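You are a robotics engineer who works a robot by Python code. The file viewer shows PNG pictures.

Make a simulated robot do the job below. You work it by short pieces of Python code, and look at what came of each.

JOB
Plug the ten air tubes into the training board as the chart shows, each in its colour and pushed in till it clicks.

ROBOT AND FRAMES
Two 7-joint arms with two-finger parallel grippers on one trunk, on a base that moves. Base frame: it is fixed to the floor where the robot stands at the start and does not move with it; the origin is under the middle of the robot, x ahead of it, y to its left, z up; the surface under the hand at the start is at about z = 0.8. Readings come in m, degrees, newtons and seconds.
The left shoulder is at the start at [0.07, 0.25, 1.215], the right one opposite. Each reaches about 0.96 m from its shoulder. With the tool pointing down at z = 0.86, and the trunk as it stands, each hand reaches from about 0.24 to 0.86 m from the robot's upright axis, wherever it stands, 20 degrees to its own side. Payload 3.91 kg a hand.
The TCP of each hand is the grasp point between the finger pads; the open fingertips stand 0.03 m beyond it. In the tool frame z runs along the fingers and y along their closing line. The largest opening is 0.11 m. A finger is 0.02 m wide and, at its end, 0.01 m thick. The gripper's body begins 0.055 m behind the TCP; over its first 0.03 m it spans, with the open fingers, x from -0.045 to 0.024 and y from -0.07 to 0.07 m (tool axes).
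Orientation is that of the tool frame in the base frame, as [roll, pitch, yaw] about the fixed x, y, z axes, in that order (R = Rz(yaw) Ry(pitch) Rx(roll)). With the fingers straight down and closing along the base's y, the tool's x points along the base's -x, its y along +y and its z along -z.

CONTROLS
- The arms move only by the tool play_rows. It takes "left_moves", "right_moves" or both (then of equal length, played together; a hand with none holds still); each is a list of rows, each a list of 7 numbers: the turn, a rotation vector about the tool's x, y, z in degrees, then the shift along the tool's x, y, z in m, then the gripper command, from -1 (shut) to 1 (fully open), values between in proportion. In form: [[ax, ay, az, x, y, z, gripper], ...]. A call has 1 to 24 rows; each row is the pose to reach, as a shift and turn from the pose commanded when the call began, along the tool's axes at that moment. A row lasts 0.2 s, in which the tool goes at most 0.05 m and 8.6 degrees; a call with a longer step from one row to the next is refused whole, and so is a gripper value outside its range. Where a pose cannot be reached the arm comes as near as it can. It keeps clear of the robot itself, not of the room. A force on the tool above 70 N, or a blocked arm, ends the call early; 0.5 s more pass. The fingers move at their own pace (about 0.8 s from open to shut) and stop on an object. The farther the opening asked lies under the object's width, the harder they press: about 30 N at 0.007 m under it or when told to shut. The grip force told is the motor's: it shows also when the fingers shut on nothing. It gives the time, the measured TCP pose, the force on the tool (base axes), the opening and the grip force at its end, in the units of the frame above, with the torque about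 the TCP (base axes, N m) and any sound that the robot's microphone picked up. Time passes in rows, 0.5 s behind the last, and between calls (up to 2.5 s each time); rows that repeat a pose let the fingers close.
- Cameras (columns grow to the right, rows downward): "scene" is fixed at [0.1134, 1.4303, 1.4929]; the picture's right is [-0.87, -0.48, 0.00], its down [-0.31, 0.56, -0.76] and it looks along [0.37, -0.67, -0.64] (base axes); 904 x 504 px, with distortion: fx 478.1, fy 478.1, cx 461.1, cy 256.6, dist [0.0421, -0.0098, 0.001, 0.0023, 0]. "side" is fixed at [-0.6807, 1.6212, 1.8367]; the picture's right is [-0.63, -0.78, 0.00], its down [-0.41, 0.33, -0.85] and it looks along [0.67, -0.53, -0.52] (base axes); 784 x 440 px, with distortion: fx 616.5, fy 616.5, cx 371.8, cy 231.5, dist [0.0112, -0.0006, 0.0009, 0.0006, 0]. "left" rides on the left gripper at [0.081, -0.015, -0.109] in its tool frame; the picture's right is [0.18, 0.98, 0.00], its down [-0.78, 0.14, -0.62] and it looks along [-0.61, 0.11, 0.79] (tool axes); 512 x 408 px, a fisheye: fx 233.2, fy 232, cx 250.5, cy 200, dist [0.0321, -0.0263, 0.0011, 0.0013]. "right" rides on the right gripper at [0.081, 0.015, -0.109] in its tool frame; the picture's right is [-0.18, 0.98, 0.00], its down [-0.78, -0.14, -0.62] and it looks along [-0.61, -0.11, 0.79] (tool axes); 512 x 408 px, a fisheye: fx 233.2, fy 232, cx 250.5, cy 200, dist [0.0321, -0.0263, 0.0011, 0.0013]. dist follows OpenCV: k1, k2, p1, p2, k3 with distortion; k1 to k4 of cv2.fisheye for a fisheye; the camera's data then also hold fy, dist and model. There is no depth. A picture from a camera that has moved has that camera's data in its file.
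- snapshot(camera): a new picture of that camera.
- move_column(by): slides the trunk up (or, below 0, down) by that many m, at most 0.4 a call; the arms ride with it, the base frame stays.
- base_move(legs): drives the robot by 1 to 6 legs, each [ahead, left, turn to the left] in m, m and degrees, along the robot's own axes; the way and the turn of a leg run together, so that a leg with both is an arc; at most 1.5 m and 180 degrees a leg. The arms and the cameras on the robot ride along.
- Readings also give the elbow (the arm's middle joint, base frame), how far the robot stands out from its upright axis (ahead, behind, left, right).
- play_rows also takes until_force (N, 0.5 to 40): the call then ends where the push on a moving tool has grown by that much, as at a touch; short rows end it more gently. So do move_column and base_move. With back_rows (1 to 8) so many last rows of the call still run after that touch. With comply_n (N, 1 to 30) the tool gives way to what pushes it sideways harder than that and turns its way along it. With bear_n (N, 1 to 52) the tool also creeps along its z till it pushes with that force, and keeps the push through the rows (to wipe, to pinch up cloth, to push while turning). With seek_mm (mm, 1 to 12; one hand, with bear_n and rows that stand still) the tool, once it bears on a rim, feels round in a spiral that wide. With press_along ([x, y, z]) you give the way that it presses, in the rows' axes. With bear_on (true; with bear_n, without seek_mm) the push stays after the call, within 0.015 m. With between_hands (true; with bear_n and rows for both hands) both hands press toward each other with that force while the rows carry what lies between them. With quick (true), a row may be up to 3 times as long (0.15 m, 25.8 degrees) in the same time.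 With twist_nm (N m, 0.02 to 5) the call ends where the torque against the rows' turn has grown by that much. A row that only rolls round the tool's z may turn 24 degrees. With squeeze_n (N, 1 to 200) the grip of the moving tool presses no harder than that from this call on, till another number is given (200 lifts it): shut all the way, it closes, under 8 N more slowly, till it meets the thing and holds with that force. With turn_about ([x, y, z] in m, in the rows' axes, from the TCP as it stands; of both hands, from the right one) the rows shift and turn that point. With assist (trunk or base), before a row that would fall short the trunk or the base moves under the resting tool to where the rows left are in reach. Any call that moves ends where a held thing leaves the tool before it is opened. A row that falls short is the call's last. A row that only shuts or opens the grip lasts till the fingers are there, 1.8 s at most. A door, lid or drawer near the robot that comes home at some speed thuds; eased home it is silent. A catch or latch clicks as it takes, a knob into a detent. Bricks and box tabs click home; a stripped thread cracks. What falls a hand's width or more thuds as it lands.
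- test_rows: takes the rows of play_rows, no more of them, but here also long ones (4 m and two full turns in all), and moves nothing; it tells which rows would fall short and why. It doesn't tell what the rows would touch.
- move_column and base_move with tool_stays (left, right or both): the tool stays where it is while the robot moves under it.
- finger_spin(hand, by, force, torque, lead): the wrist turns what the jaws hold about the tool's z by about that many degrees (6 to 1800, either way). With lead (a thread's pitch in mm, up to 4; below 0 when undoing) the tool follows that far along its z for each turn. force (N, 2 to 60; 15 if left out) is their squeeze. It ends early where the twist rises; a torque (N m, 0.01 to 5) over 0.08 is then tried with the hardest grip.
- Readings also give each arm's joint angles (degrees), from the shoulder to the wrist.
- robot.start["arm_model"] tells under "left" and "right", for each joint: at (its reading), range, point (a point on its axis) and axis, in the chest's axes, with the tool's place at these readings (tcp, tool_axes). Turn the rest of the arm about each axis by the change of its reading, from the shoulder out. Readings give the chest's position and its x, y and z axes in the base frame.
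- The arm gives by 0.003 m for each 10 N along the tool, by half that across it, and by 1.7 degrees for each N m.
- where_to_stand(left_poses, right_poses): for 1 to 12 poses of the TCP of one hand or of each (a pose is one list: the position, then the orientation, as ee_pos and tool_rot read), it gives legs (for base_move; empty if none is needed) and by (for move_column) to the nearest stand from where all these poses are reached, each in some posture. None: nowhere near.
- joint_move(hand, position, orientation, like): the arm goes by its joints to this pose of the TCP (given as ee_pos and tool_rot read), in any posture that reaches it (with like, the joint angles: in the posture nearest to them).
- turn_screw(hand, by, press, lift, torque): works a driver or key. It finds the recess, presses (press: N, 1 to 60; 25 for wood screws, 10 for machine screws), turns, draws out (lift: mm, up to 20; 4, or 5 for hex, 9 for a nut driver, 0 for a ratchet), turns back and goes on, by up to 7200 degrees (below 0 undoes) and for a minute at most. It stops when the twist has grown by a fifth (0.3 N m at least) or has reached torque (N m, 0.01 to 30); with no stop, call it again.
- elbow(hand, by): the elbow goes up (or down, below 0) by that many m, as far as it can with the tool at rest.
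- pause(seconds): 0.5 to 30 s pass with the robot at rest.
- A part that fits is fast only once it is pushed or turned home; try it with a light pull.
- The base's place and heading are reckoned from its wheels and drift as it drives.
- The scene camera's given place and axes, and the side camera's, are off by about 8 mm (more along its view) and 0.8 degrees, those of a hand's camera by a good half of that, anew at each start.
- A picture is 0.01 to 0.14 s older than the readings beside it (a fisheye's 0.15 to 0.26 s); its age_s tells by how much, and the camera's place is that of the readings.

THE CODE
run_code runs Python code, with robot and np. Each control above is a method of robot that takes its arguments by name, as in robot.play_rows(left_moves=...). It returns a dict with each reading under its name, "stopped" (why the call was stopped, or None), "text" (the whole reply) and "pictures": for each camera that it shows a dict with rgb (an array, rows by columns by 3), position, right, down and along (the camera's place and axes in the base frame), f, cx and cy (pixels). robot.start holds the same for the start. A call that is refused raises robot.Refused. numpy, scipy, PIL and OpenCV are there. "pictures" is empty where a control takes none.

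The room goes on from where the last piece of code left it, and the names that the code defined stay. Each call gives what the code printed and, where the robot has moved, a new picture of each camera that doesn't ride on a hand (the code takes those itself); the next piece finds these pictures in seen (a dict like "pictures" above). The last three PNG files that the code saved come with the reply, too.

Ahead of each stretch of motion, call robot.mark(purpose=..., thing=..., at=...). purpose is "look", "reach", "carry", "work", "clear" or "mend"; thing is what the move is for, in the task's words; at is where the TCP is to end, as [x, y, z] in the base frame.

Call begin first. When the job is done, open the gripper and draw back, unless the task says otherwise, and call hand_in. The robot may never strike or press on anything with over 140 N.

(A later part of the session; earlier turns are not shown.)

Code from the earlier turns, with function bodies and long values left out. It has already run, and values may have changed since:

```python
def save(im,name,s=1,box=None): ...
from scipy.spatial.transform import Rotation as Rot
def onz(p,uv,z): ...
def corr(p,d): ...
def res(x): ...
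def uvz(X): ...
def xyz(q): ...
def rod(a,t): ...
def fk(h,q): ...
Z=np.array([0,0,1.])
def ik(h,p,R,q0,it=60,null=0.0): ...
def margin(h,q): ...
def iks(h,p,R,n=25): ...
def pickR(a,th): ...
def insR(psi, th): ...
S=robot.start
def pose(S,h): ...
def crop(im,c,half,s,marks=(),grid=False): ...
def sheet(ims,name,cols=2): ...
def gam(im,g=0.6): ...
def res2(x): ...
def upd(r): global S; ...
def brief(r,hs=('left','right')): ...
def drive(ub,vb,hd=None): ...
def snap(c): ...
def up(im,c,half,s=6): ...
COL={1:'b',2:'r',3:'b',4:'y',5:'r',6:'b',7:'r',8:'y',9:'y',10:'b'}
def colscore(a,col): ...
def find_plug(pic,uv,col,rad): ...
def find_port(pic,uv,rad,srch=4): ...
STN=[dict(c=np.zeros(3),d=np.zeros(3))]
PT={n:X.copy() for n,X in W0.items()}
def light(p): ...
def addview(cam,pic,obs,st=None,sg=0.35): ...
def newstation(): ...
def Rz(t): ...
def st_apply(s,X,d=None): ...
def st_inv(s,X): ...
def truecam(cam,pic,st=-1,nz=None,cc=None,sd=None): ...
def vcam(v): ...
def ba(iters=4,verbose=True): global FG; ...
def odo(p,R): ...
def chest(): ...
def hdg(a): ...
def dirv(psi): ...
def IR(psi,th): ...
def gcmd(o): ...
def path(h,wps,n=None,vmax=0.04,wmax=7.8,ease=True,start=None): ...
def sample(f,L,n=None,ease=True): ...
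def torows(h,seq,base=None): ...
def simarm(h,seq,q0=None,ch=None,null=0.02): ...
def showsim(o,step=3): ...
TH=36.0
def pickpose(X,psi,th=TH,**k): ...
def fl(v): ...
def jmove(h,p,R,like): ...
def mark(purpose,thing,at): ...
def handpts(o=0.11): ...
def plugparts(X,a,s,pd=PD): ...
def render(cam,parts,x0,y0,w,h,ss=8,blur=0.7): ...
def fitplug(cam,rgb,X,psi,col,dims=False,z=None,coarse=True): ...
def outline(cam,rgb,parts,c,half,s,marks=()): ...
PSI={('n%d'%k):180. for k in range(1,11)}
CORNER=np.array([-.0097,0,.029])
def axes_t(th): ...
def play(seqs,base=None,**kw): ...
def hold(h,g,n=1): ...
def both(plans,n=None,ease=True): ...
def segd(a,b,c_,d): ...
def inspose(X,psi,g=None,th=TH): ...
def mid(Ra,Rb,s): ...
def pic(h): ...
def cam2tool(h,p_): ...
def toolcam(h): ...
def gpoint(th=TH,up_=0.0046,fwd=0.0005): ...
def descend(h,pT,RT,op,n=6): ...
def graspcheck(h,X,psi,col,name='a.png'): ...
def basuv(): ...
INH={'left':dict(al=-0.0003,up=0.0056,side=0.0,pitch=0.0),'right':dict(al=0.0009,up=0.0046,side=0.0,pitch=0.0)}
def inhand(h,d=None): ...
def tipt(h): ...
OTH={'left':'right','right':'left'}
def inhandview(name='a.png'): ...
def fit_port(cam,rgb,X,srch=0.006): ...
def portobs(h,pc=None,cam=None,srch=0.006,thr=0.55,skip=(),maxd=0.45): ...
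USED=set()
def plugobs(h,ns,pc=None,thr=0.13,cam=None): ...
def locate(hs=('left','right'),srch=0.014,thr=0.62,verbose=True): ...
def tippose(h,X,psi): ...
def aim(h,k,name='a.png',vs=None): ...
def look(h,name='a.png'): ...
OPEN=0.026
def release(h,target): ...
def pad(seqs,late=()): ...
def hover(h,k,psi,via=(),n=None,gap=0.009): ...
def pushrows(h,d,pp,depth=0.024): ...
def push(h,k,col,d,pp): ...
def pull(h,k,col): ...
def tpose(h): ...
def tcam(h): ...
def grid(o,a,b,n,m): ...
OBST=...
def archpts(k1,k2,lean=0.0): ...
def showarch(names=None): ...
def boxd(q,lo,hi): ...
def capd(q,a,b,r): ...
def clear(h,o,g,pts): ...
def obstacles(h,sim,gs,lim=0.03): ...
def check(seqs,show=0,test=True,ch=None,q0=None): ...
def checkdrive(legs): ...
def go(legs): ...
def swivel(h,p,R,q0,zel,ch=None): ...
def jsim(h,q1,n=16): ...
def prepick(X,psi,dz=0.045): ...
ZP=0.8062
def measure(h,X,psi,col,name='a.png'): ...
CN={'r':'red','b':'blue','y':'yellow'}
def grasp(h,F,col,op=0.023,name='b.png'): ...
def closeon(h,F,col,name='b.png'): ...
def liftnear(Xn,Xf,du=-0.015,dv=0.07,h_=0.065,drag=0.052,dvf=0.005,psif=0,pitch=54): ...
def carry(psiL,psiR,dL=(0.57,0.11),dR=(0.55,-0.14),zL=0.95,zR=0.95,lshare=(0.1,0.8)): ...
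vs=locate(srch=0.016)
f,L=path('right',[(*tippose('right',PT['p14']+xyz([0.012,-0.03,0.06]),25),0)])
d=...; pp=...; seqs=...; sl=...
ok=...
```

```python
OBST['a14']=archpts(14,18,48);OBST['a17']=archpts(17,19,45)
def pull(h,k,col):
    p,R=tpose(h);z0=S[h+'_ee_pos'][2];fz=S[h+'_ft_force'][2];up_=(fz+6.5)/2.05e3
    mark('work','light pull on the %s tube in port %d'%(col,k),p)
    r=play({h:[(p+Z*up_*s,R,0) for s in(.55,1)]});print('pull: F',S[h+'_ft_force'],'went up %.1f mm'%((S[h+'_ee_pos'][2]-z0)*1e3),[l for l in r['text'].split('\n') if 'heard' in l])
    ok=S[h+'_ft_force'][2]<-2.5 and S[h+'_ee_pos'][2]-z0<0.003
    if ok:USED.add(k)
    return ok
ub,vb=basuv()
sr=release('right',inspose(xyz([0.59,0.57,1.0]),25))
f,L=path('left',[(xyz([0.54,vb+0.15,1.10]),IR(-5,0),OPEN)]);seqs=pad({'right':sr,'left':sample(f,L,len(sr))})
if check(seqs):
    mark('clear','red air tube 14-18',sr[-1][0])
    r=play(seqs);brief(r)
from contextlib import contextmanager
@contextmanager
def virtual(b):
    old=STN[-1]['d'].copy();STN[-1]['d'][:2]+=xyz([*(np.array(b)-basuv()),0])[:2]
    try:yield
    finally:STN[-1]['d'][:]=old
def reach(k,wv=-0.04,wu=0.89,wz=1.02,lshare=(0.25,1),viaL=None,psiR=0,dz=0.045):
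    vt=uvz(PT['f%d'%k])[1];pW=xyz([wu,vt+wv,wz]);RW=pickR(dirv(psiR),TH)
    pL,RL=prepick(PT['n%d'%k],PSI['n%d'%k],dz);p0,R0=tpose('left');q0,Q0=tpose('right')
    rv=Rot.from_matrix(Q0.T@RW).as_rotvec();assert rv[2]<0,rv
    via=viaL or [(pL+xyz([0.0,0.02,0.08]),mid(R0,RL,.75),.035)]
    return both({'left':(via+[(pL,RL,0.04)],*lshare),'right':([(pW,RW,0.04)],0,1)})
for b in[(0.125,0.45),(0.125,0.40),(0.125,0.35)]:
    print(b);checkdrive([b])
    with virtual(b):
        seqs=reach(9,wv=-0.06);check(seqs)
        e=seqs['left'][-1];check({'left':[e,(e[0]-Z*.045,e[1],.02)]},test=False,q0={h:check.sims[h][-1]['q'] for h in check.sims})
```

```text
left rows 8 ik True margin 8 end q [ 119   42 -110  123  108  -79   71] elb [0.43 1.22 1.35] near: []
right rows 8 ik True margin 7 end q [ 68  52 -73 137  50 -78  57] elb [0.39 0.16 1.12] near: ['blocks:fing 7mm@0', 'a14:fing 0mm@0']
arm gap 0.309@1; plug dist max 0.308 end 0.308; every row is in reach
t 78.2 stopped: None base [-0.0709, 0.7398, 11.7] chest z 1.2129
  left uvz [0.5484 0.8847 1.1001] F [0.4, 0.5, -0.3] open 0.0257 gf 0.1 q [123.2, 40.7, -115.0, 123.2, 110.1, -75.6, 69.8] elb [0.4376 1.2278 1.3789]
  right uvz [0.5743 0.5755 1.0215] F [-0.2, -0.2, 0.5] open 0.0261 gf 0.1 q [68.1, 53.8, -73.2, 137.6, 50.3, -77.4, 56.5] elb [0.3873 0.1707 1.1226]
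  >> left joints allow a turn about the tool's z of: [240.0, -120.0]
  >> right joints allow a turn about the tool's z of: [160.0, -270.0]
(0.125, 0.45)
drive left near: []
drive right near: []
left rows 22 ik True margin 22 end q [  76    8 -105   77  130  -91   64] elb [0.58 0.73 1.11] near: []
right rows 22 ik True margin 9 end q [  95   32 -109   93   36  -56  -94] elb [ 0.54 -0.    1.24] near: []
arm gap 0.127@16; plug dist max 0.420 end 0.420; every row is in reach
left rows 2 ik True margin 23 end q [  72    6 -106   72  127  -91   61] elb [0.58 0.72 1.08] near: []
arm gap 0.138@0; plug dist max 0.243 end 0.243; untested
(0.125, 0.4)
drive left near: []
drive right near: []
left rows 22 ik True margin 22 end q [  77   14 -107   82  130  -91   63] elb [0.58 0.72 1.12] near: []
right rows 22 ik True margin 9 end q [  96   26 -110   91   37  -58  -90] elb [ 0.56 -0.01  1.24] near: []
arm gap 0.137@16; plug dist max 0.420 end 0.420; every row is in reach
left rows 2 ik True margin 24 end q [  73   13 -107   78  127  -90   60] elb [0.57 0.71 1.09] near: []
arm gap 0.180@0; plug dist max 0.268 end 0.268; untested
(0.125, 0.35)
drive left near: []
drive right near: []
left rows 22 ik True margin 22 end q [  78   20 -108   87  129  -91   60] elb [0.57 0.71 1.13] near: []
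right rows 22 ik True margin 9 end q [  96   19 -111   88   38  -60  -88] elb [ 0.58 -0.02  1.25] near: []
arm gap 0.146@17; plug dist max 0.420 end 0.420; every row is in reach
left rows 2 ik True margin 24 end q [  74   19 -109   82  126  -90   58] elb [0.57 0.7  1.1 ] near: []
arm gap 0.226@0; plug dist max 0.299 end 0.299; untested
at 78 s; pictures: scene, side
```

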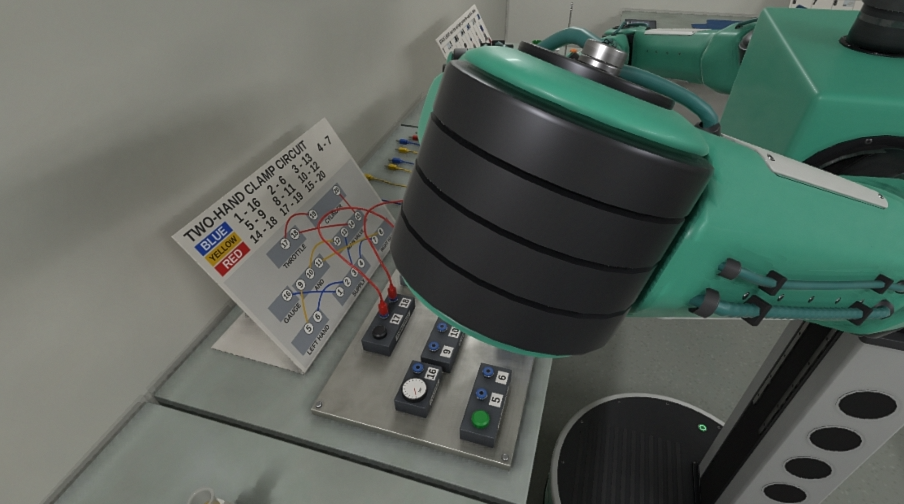

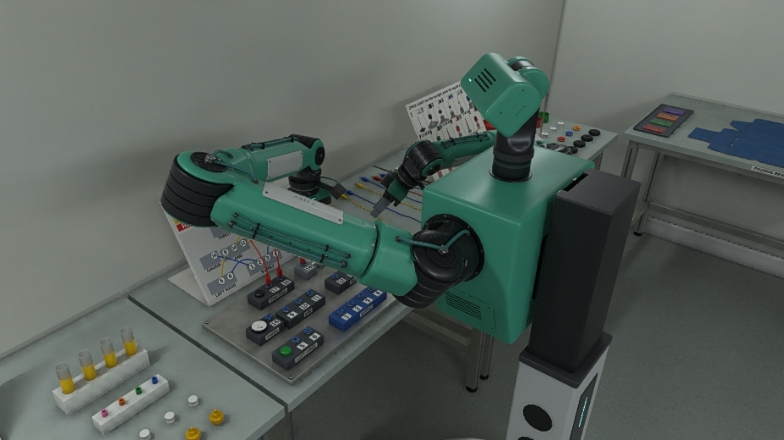

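```python
def fetch1(k,b,**kw):
    col=COL[k];mark('reach','%s air tube'%CN[col],PT['n%d'%k]);go(b)
    seqs=reach(k,**kw)
    if not check(seqs):return None
    mark('reach','near plug of the %s air tube'%CN[col],seqs['left'][-1][0])
    r=play(seqs);brief(r)
    return measure('left',PT['n%d'%k],PSI['n%d'%k],col)
F=fetch1(9,[(0.125,0.42)],wv=-0.06)
save(pic('left'),'l.png',2)
```

```text
base [0.13  0.422] hdg 11.2 stopped None
left rows 22 ik True margin 22 end q [  77   12 -106   80  130  -91   64] elb [0.58 0.73 1.12] near: []
right rows 22 ik True margin 9 end q [  96   28 -110   92   37  -57  -92] elb [ 0.55 -0.01  1.24] near: []
arm gap 0.132@16; plug dist max 0.420 end 0.420; every row is in reach
t 85.5 stopped: None base [0.0359, 0.4533, 11.2] chest z 1.2112
  left uvz [0.5499 0.4128 0.8722] F [0.5, 0.2, -0.1] open 0.0397 gf 0.1 q [83.3, 9.5, -115.5, 82.0, 138.2, -84.7, 59.6] elb [0.5994 0.7237 1.1547]
  right uvz [0.8895 0.3037 1.0187] F [-0.3, 1.3, 0.5] open 0.0399 gf 0.1 q [97.7, 28.4, -112.3, 94.0, 36.7, -57.1, -89.3] elb [0.5495 0.0019 1.2545]
  >> left joints allow a turn about the tool's z of: [240.0, -130.0]
  >> right joints allow a turn about the tool's z of: [340.0, -110.0]
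plug [0.53   0.4004 0.8062] moved [-0.4 -0.4] psi 174.2 rms 0.14
at 86 s; pictures: scene, side, a.png, l.png
```

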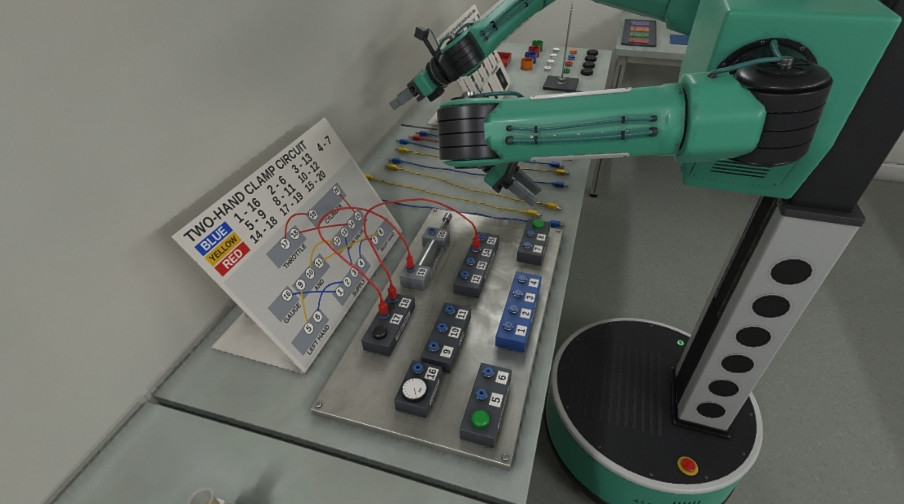

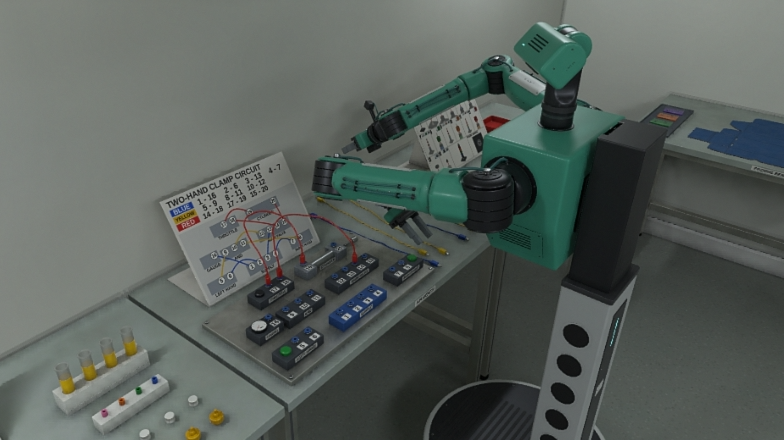

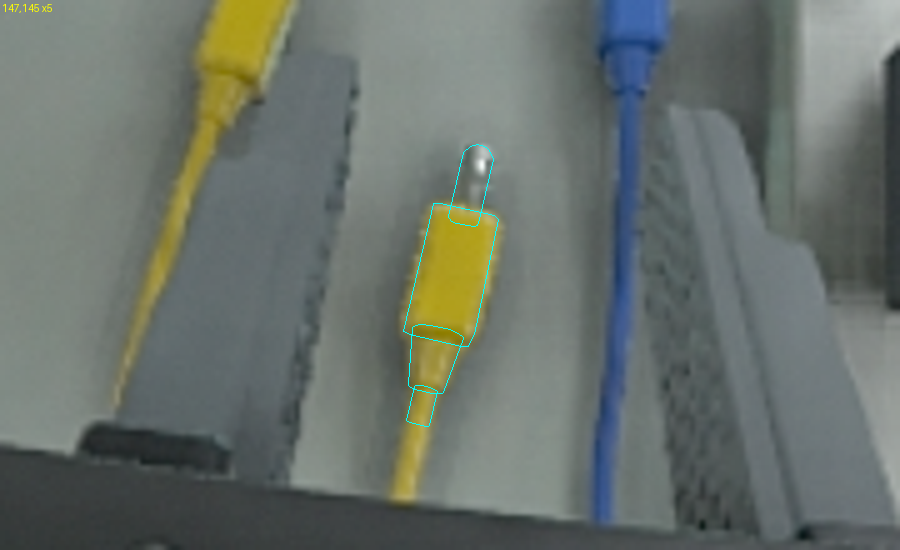

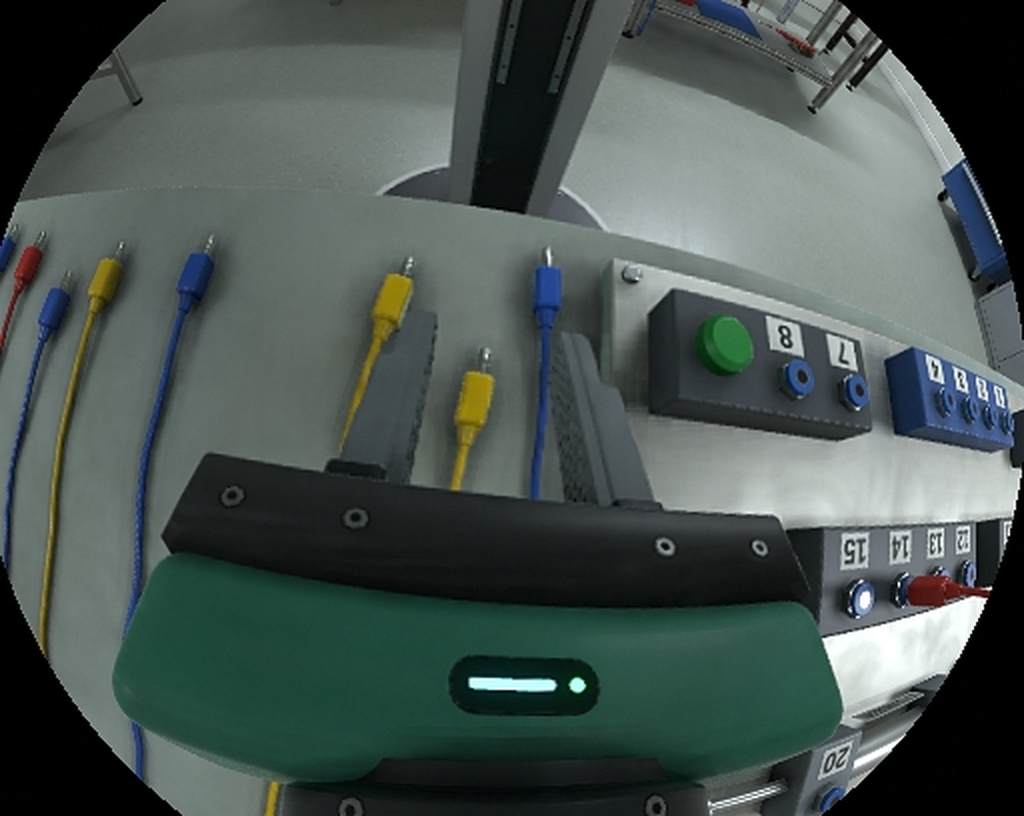

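```python
cam=tcam('left')
print('board edge top',uvz(onz(cam,[(306,130),(310,175),(315,215)],0.8155)),'bottom',uvz(onz(cam,[(301,137),(303,175)],0.8)))
print('block top',uvz(onz(cam,[(337,145),(337,207)],0.844)))
F10=fitplug(cam,pic('left')['rgb'],PT['n10'],180,'b',z=ZP);print(uvz(F10['X']),F10['psi']);PSI['n10']=F10['psi']
def fetch2(k,F,op=0.023,**kw):
    col=COL[k]
    if not grasp('left',F,col,op):return None
    seqs,Xe=liftnear(F['X'],PT['f%d'%k],**kw)
    if not check(seqs):return None
    mark('carry','%s air tube'%CN[col],seqs['left'][-1][0])
    r=play(seqs);brief(r)
    crop(snap('scene'),(470,160),(120,70),5).save('c.png')
    return measure('right',Xe,kw.get('psif',0),col)
FR=fetch2(9,F,dv=0.02,psif=-6,drag=0.056)
```

```text
board edge top [[0.4512 0.4598 0.8155]
 [0.5001 0.4636 0.8155]
 [0.5373 0.469  0.8155]] bottom [[0.4503 0.4599 0.8   ]
 [0.4941 0.4624 0.8   ]]
block top [[0.4804 0.4777 0.844 ]
 [0.5363 0.4753 0.844 ]]
[0.47   0.4292 0.8062] 181.37466383600355
left along 1.1 side 0.8 up 5.0 dpsi -0.4 rms 0.11 pitch -0.09 F [-0.1, 0.8, 0.3] stopped None
closed: opening 0.0118 grip 30.1 F [-0.5, -1.3, -0.9]
left rows 9 ik True margin 23 end q [ 100   12 -120  121   84  -61  101] elb [0.59 0.73 1.27] near: []
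right rows 9 ik True margin 35 end q [  80   13 -109   72   26  -58  -83] elb [0.58 0.09 1.14] near: []
arm gap 0.163@3; plug dist max 0.431 end 0.427; every row is in reach
t 90.5 stopped: None base [0.0359, 0.4533, 11.2] chest z 1.2108
  left uvz [0.5137 0.4316 0.8979] F [-0.7, 0.0, -0.6] open 0.0118 gf 29.5 q [107.6, 7.1, -127.2, 121.3, 87.9, -51.4, 101.6] elb [0.5888 0.7116 1.3196]
  right uvz [0.9223 0.368  0.8771] F [0.7, 0.0, -0.7] open 0.0451 gf 0.0 q [83.4, 12.8, -114.5, 73.0, 28.4, -56.5, -79.6] elb [0.5837 0.1075 1.1593]
  >> left joints allow a turn about the tool's z of: [270.0, -70.0]
  >> right joints allow a turn about the tool's z of: [310.0, -110.0]
plug [0.9434 0.3599 0.8062] moved [5.8 0.7] psi -8.2 rms 0.10
at 91 s; pictures: scene, side, b.png, c.png, a.png
```

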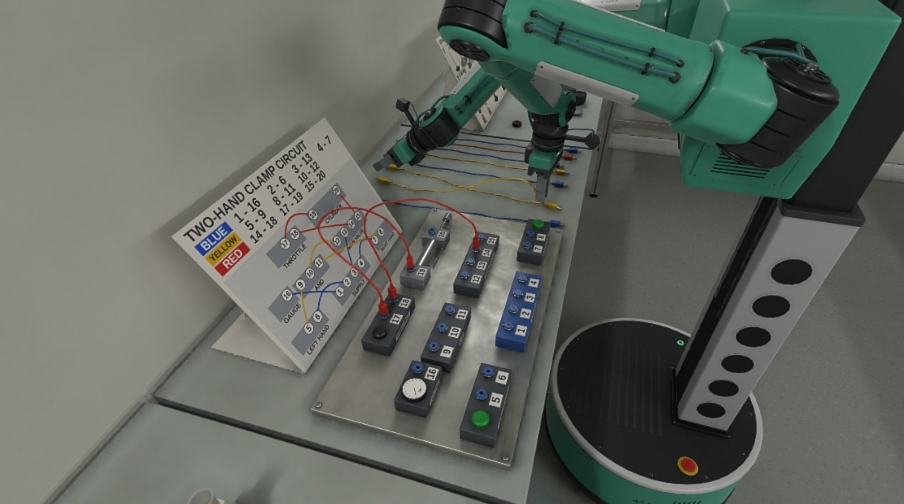

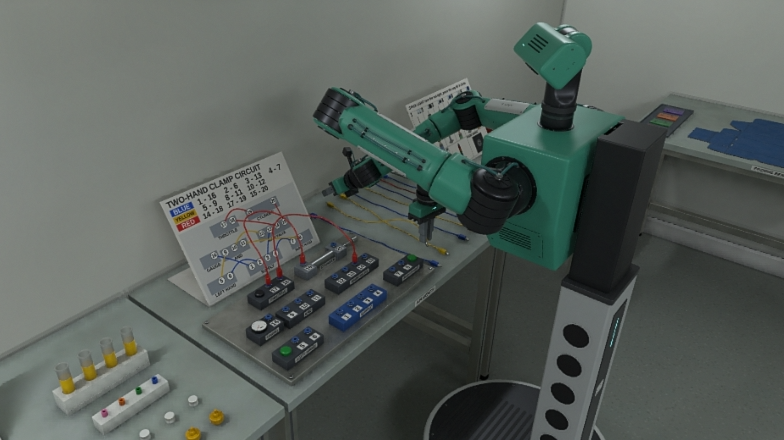

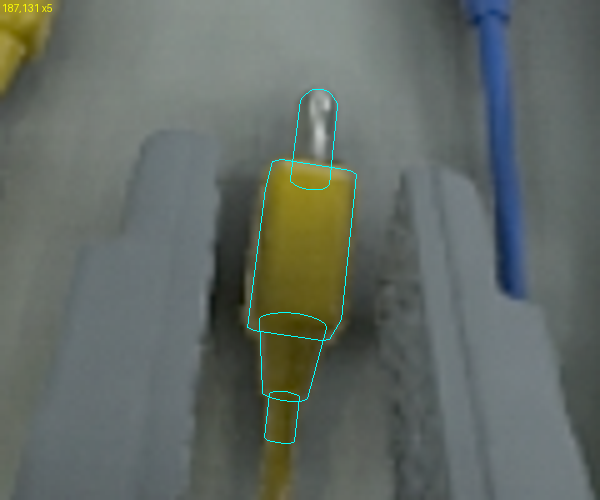

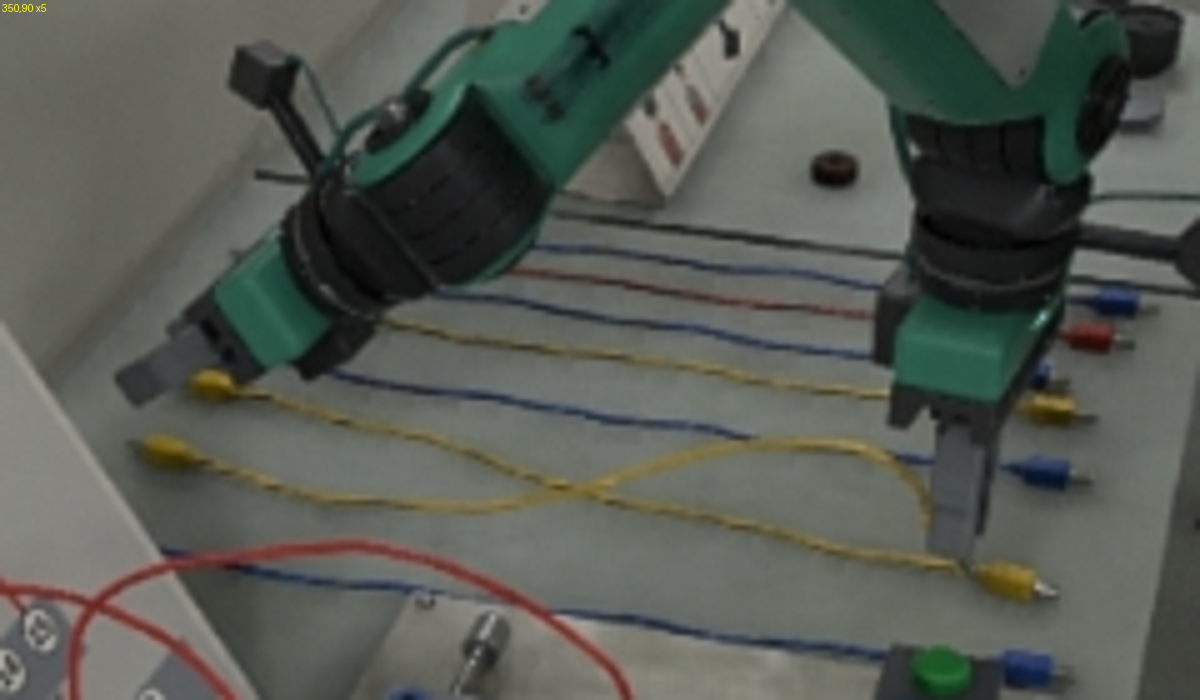

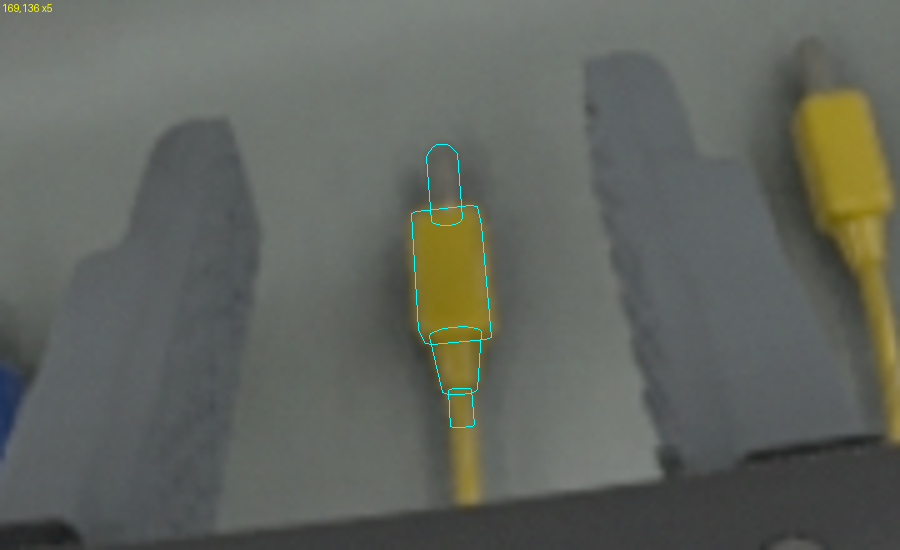

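```python
def fetch3(k,FR,psiL,psiR,op=0.023,**kw):
    col=COL[k]
    if not grasp('right',FR,col,op):return False
    seqs=carry(psiL,psiR,**kw)
    if not check(seqs):return False
    mark('carry','%s air tube'%CN[col],seqs['right'][-1][0])
    r=play(seqs);brief(r);inhandview();return True
ok=fetch3(9,FR,-20,15,dL=(0.56,0.10),dR=(0.56,-0.14),zL=1.05,zR=1.05)
checkdrive([(0.04,0.76)])
```

```text
right along -0.2 side 0.4 up 3.3 dpsi 0.3 rms 0.10 pitch 0.29 F [-1.0, -0.1, -1.0] stopped None
closed: opening 0.0119 grip 29.7 F [-0.4, 0.1, 0.1]
left rows 23 ik True margin 16 end q [ 112   41 -113  127   62  -60   77] elb [0.5  0.92 1.32] near: []
right rows 23 ik True margin 16 end q [ 66  42 -60 128  51 -93  57] elb [ 0.48 -0.09  1.09] near: []
arm gap 0.199@7; plug dist max 0.425 end 0.240; every row is in reach
t 97.8 stopped: None base [0.0359, 0.4533, 11.2] chest z 1.212
  left uvz [0.6716 0.5389 1.0681] F [-0.1, 0.5, -0.6] open 0.0118 gf 29.5 q [123.5, 36.2, -125.8, 128.2, 62.1, -51.9, 84.2] elb [0.4928 0.9034 1.3847]
  right uvz [0.6716 0.2865 1.0681] F [0.3, -0.2, 0.0] open 0.0119 gf 30.4 q [64.3, 42.0, -58.3, 128.6, 51.0, -93.9, 56.6] elb [ 0.4709 -0.0754  1.0886]
  >> left joints allow a turn about the tool's z of: [270.0, -100.0]
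  >> right joints allow a turn about the tool's z of: [140.0, -270.0]
drive left near: []
drive right near: []
at 98 s; pictures: scene, side, b.png, a.png
```

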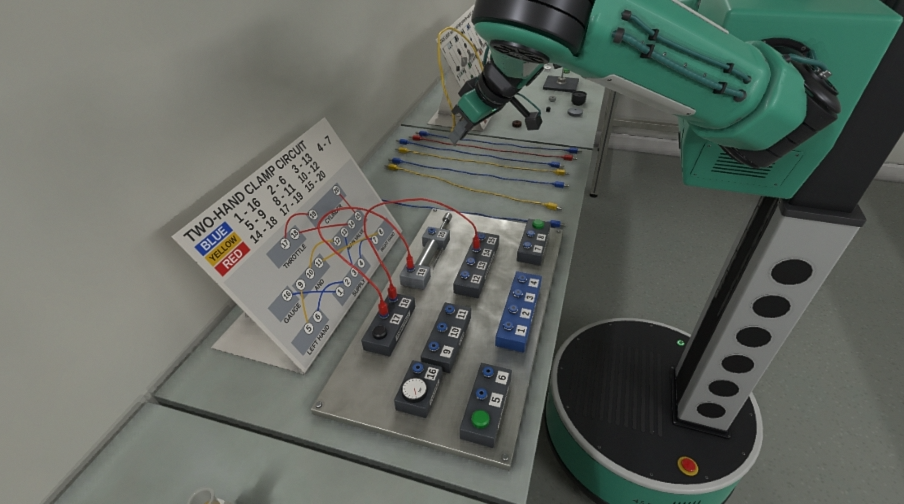

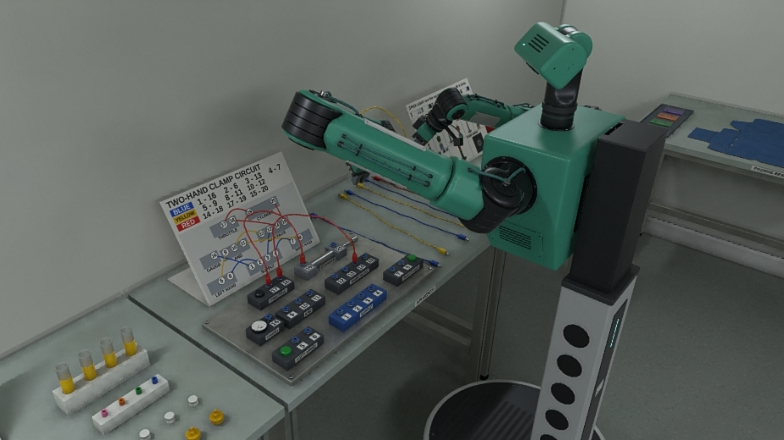

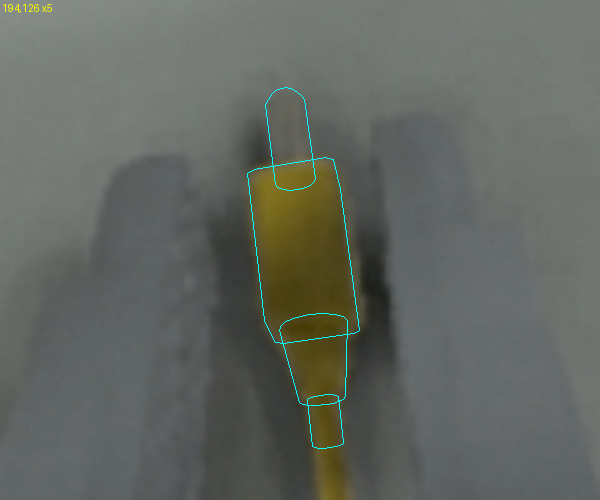

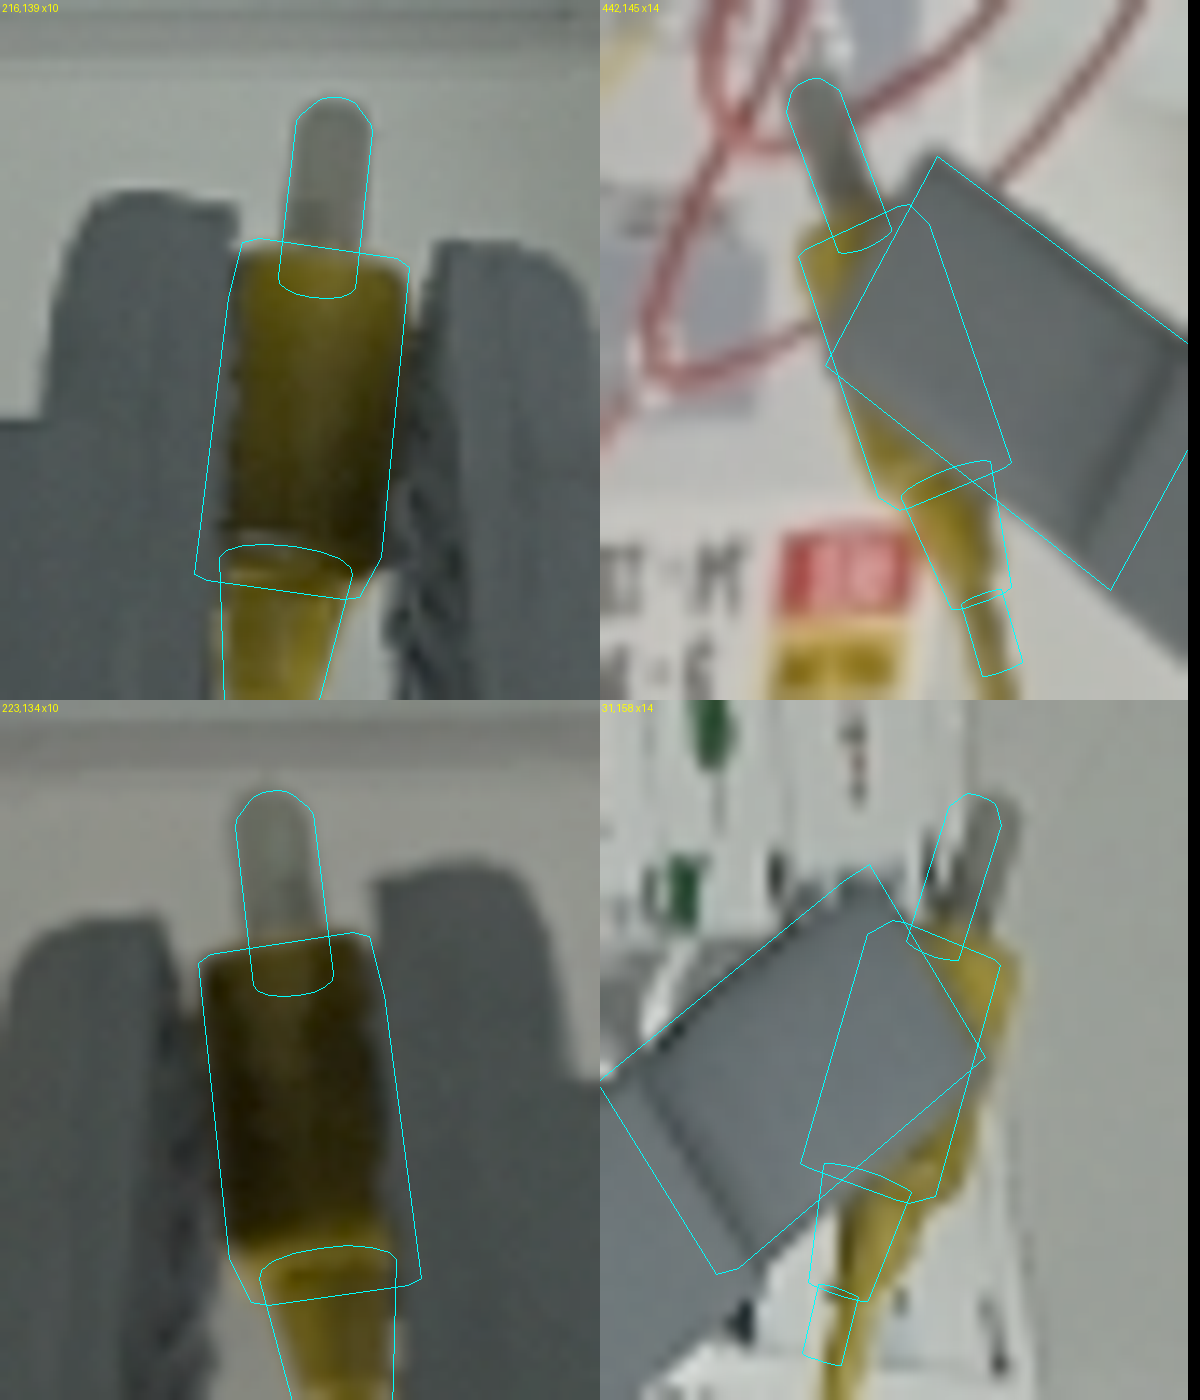

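```python
INH['right']['up']=0.0033
def closeon(h,F,col,name='b.png'):
    p,R=tpose(h);cam=tcam(h);G=fitplug(cam,pic(h)['rgb'],F['X'],F['psi'],col,z=ZP)
    a,n=axes_t(TH);g=R.T@(G['X']-p)-CORNER;al,sd_,up_=g@a,g[1],g@n;dpsi=(G['psi']-hdg(R@a)+180)%360-180;pit=np.degrees(np.arcsin((R@a)[2]))
    print(h,'along %.1f side %.1f up %.1f dpsi %.1f rms %.2f pitch %.2f'%(al*1e3,sd_*1e3,up_*1e3,dpsi,G['rms'],pit),'F',S[h+'_ft_force'],'stopped',S['stopped'])
    outline(cam,gam(pic(h),.7),G['parts'],G['uv'],(60,50),5).save(name)
    if not(-.002<al<.003 and abs(sd_)<.003 and .0025<up_<.007 and abs(dpsi)<8 and np.linalg.norm(S[h+'_ft_force'])<6):print('NOT CLOSED');return False
    r=play({h:hold(h,0.0)});print('closed: opening',S[h+'_opening'],'grip',S[h+'_finger_force'],'F',S[h+'_ft_force'])
    p2,R2=tpose(h);up2=(R2.T@(G['X']-p2)-CORNER)@n
    INH[h].update(al=al,up=float(np.clip(.4*up_+.4*up2+.2*.0047,.002,.0056)),pitch=0.0)
    return 0.0105<S[h+'_opening']<0.0135
def deliver1(b,h,k,psi,wait,psiW,col,via=()):
    mark('carry','%s air tube to port %d'%(col,k),PT['p%d'%k]+Z*0.12)
    go(b);vs=locate(srch=0.016)
    s1=hover(h,k,psi,via=via,n=5)
    f,L=path(OTH[h],[(*inspose(xyz(wait),psiW),0)])
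    seqs=pad({h:s1,OTH[h]:sample(f,L,len(s1))})
    if not(check(seqs) and sum(len(v['obs']) for v in vs.values())>=5):return None,None
    mark('carry','%s air tube to port %d'%(col,k),s1[-1][0])
    r=play(seqs);brief(r)
    return aim(h,k)
d,pp=deliver1([(0.04,0.76)],'left',10,-20,[0.585,0.64,0.98],15,'yellow')
```

```text
base [0.036 0.751] hdg 11.4 stopped None
left ports ['p9', 'p10', 'p11', 'p12', 'p13', 'p15', 'p16'] bad [] rms 0.16 nz [ 0.3 -0.   0.3 -0.6 -0.7  0.4]
right ports ['p9', 'p10', 'p11', 'p12', 'p13', 'p15', 'p20'] bad [] rms 0.11 nz [-0.2  0.3  0.4  0.7  0.3 -0. ]
station [-0.003  -0.0207  0.0113] z {'p': 0.8518, 'n': 0.8064, 's': 0.8183}
left rows 6 ik True margin 17 end q [  97   33 -125  119   37  -53   91] elb [0.45 1.21 1.24] near: []
right rows 6 ik True margin 15 end q [ 59  41 -66 129  41 -89  61] elb [0.38 0.26 1.06] near: []
arm gap 0.236@4; plug dist max 0.237 end 0.230; every row is in reach
t 102.4 stopped: None base [-0.1247, 0.7647, 11.4] chest z 1.213
  left uvz [0.6003 0.8685 0.9034] F [-0.6, 0.3, -0.4] open 0.0118 gf 30.2 q [98.4, 32.3, -126.3, 119.5, 36.2, -52.9, 93.4] elb [0.4638 1.2192 1.2519]
  right uvz [0.5709 0.6479 1.    ] F [0.0, 0.0, -0.2] open 0.0119 gf 29.7 q [57.3, 40.7, -64.0, 129.3, 40.4, -90.4, 59.8] elb [0.379  0.2743 1.0473]
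  >> left joints allow a turn about the tool's z of: [290.0, -180.0]
  >> right joints allow a turn about the tool's z of: [170.0, -280.0]
left ports ['p1', 'p2', 'p6', 'p9', 'p10', 'p11', 'p12', 'p13', 'p16'] bad [] rms 0.16 nz [-0.1  0.4  0.2  0.4 -1.8  0.6]
right ports ['p9', 'p10', 'p11', 'p12', 'p13', 'p15', 'p20'] bad [] rms 0.11 nz [-0.4  0.  -0.2  0.1  0.1  0.5]
station [-0.0026 -0.0209  0.012 ] z {'p': 0.852, 'n': 0.8065, 's': 0.8184}
port-tip uvz mm [-0.5 -0.7 -7.2] axis [0.13 0.11]
at 102 s; pictures: scene, side, a.png
```

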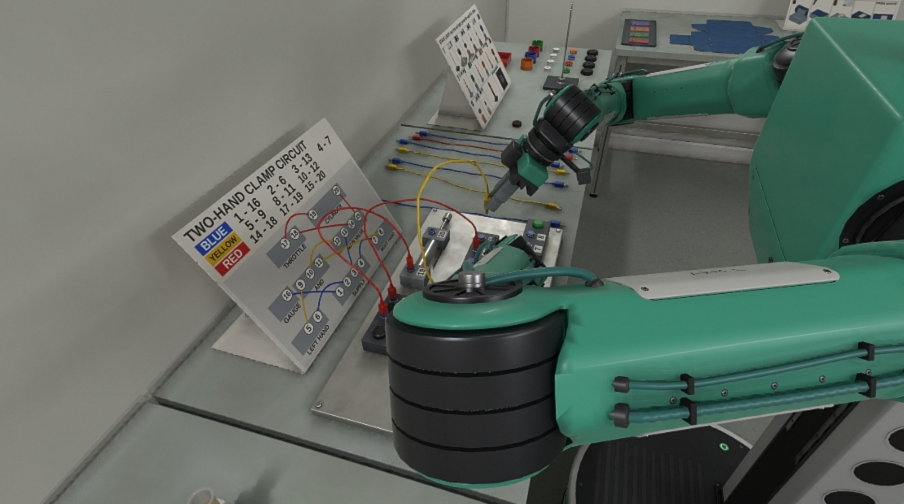

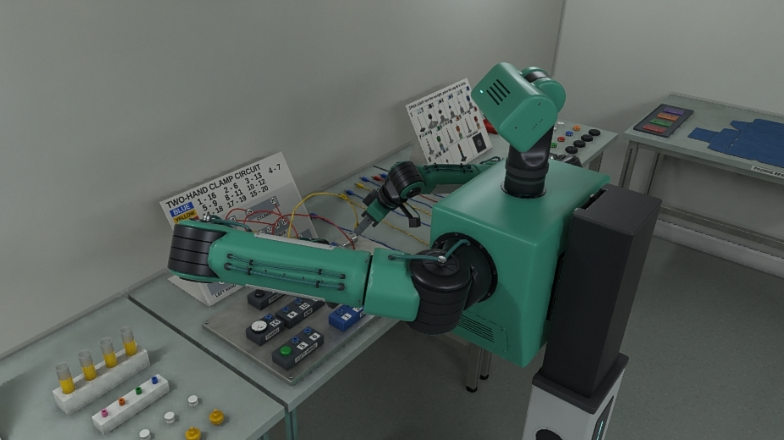

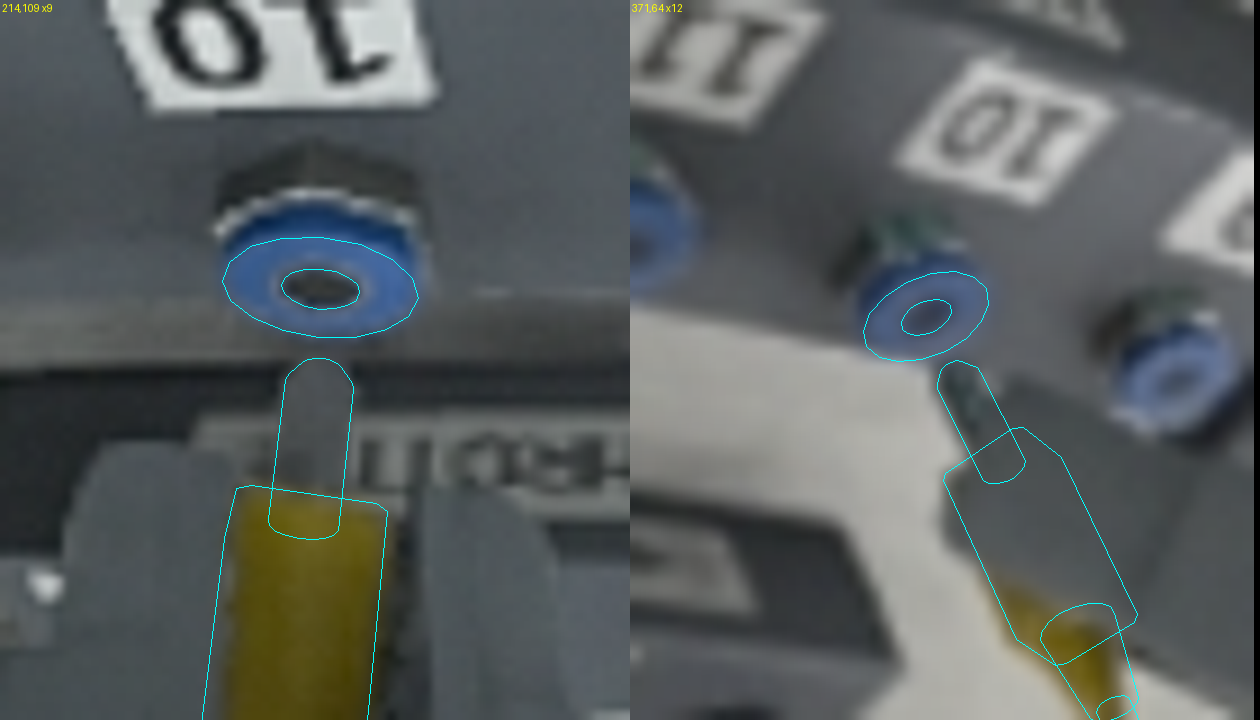

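```python
def seat(h,k,col,d,pp):
    ok=push(h,k,col,d,pp)
    if ok:ok=pull(h,k,col)
    print('port',k,'holds',ok);look(h,'b.png');return ok
def deliver2(h,away,k2,psi2,col,via=(),n=5):
    s1=release(h,away)
    seqs=pad({h:s1,OTH[h]:hover(OTH[h],k2,psi2,via=via,n=n)},late=[OTH[h]])
    if not check(seqs):return None,None
    mark('carry','%s air tube to port %d'%(col,k2),seqs[OTH[h]][-1][0])
    r=play(seqs);brief(r)
    return aim(OTH[h],k2)
if seat('left',10,'yellow',d,pp):
    d,pp=deliver2('left',(xyz([0.52,0.93,1.04]),IR(-12,20)),12,15,'yellow')
```

```text
t 104.5 stopped: None base [-0.1248, 0.7648, 11.4] chest z 1.2099
  left uvz [0.6012 0.8671 0.8807] F [-4.1, 5.8, 24.4] open 0.0118 gf 30.0 q [95.9, 31.6, -126.9, 118.3, 32.2, -53.3, 95.6] elb [0.4683 1.2188 1.2333]
  >> left joints allow a turn about the tool's z of: [290.0, -180.0]
  >> heard: snap
went down 22.7 mm, gap was 7.2
pull: F [-2.9, 2.5, -8.8] went up 2.3 mm []
port 10 holds True
left rows 8 ik True margin 12 end q [ 116   48 -117  132   78  -66   74] elb [0.37 1.29 1.32] near: ['blocks:fing 8mm@0']
right rows 8 ik True margin 15 end q [ 54  31 -74 117  29 -83  63] elb [0.4  0.32 1.  ] near: ['blocks:fing 30mm@7']
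arm gap 0.219@4; plug dist max 0.269 end 0.269; every row is in reach
t 107.4 stopped: None base [-0.1247, 0.7647, 11.4] chest z 1.2117
  left uvz [0.5283 0.9463 1.0437] F [0.4, -1.2, -0.6] open 0.0259 gf 0.2 q [119.3, 46.8, -121.0, 132.5, 78.0, -63.4, 75.4] elb [0.3767 1.3018 1.343 ]
  right uvz [0.5992 0.7134 0.9032] F [0.1, -0.5, -0.9] open 0.0119 gf 29.7 q [52.1, 31.0, -72.2, 117.1, 27.6, -83.3, 61.6] elb [0.3887 0.3333 1.001 ]
  >> left joints allow a turn about the tool's z of: [250.0, -100.0]
  >> right joints allow a turn about the tool's z of: [170.0, -300.0]
right ports ['p2', 'p11', 'p12', 'p13', 'p15'] bad [] rms 0.14 nz [-0.6  0.3 -0.3 -0.   1.3 -0.3]
left ports ['p1', 'p2', 'p3', 'p4', 'p5', 'p6', 'p9', 'p11', 'p12', 'p13', 'p16'] bad [] rms 0.18 nz [-0.2 -0.3  0.2 -0.5  0.3  0.1]
station [-0.0025 -0.0209  0.012 ] z {'p': 0.8519, 'n': 0.8065, 's': 0.8184}
port-tip uvz mm [-1.4 -0.1 -8.8] axis [0.14 0.09]
at 108 s; pictures: scene, side, b.png, a.png
```

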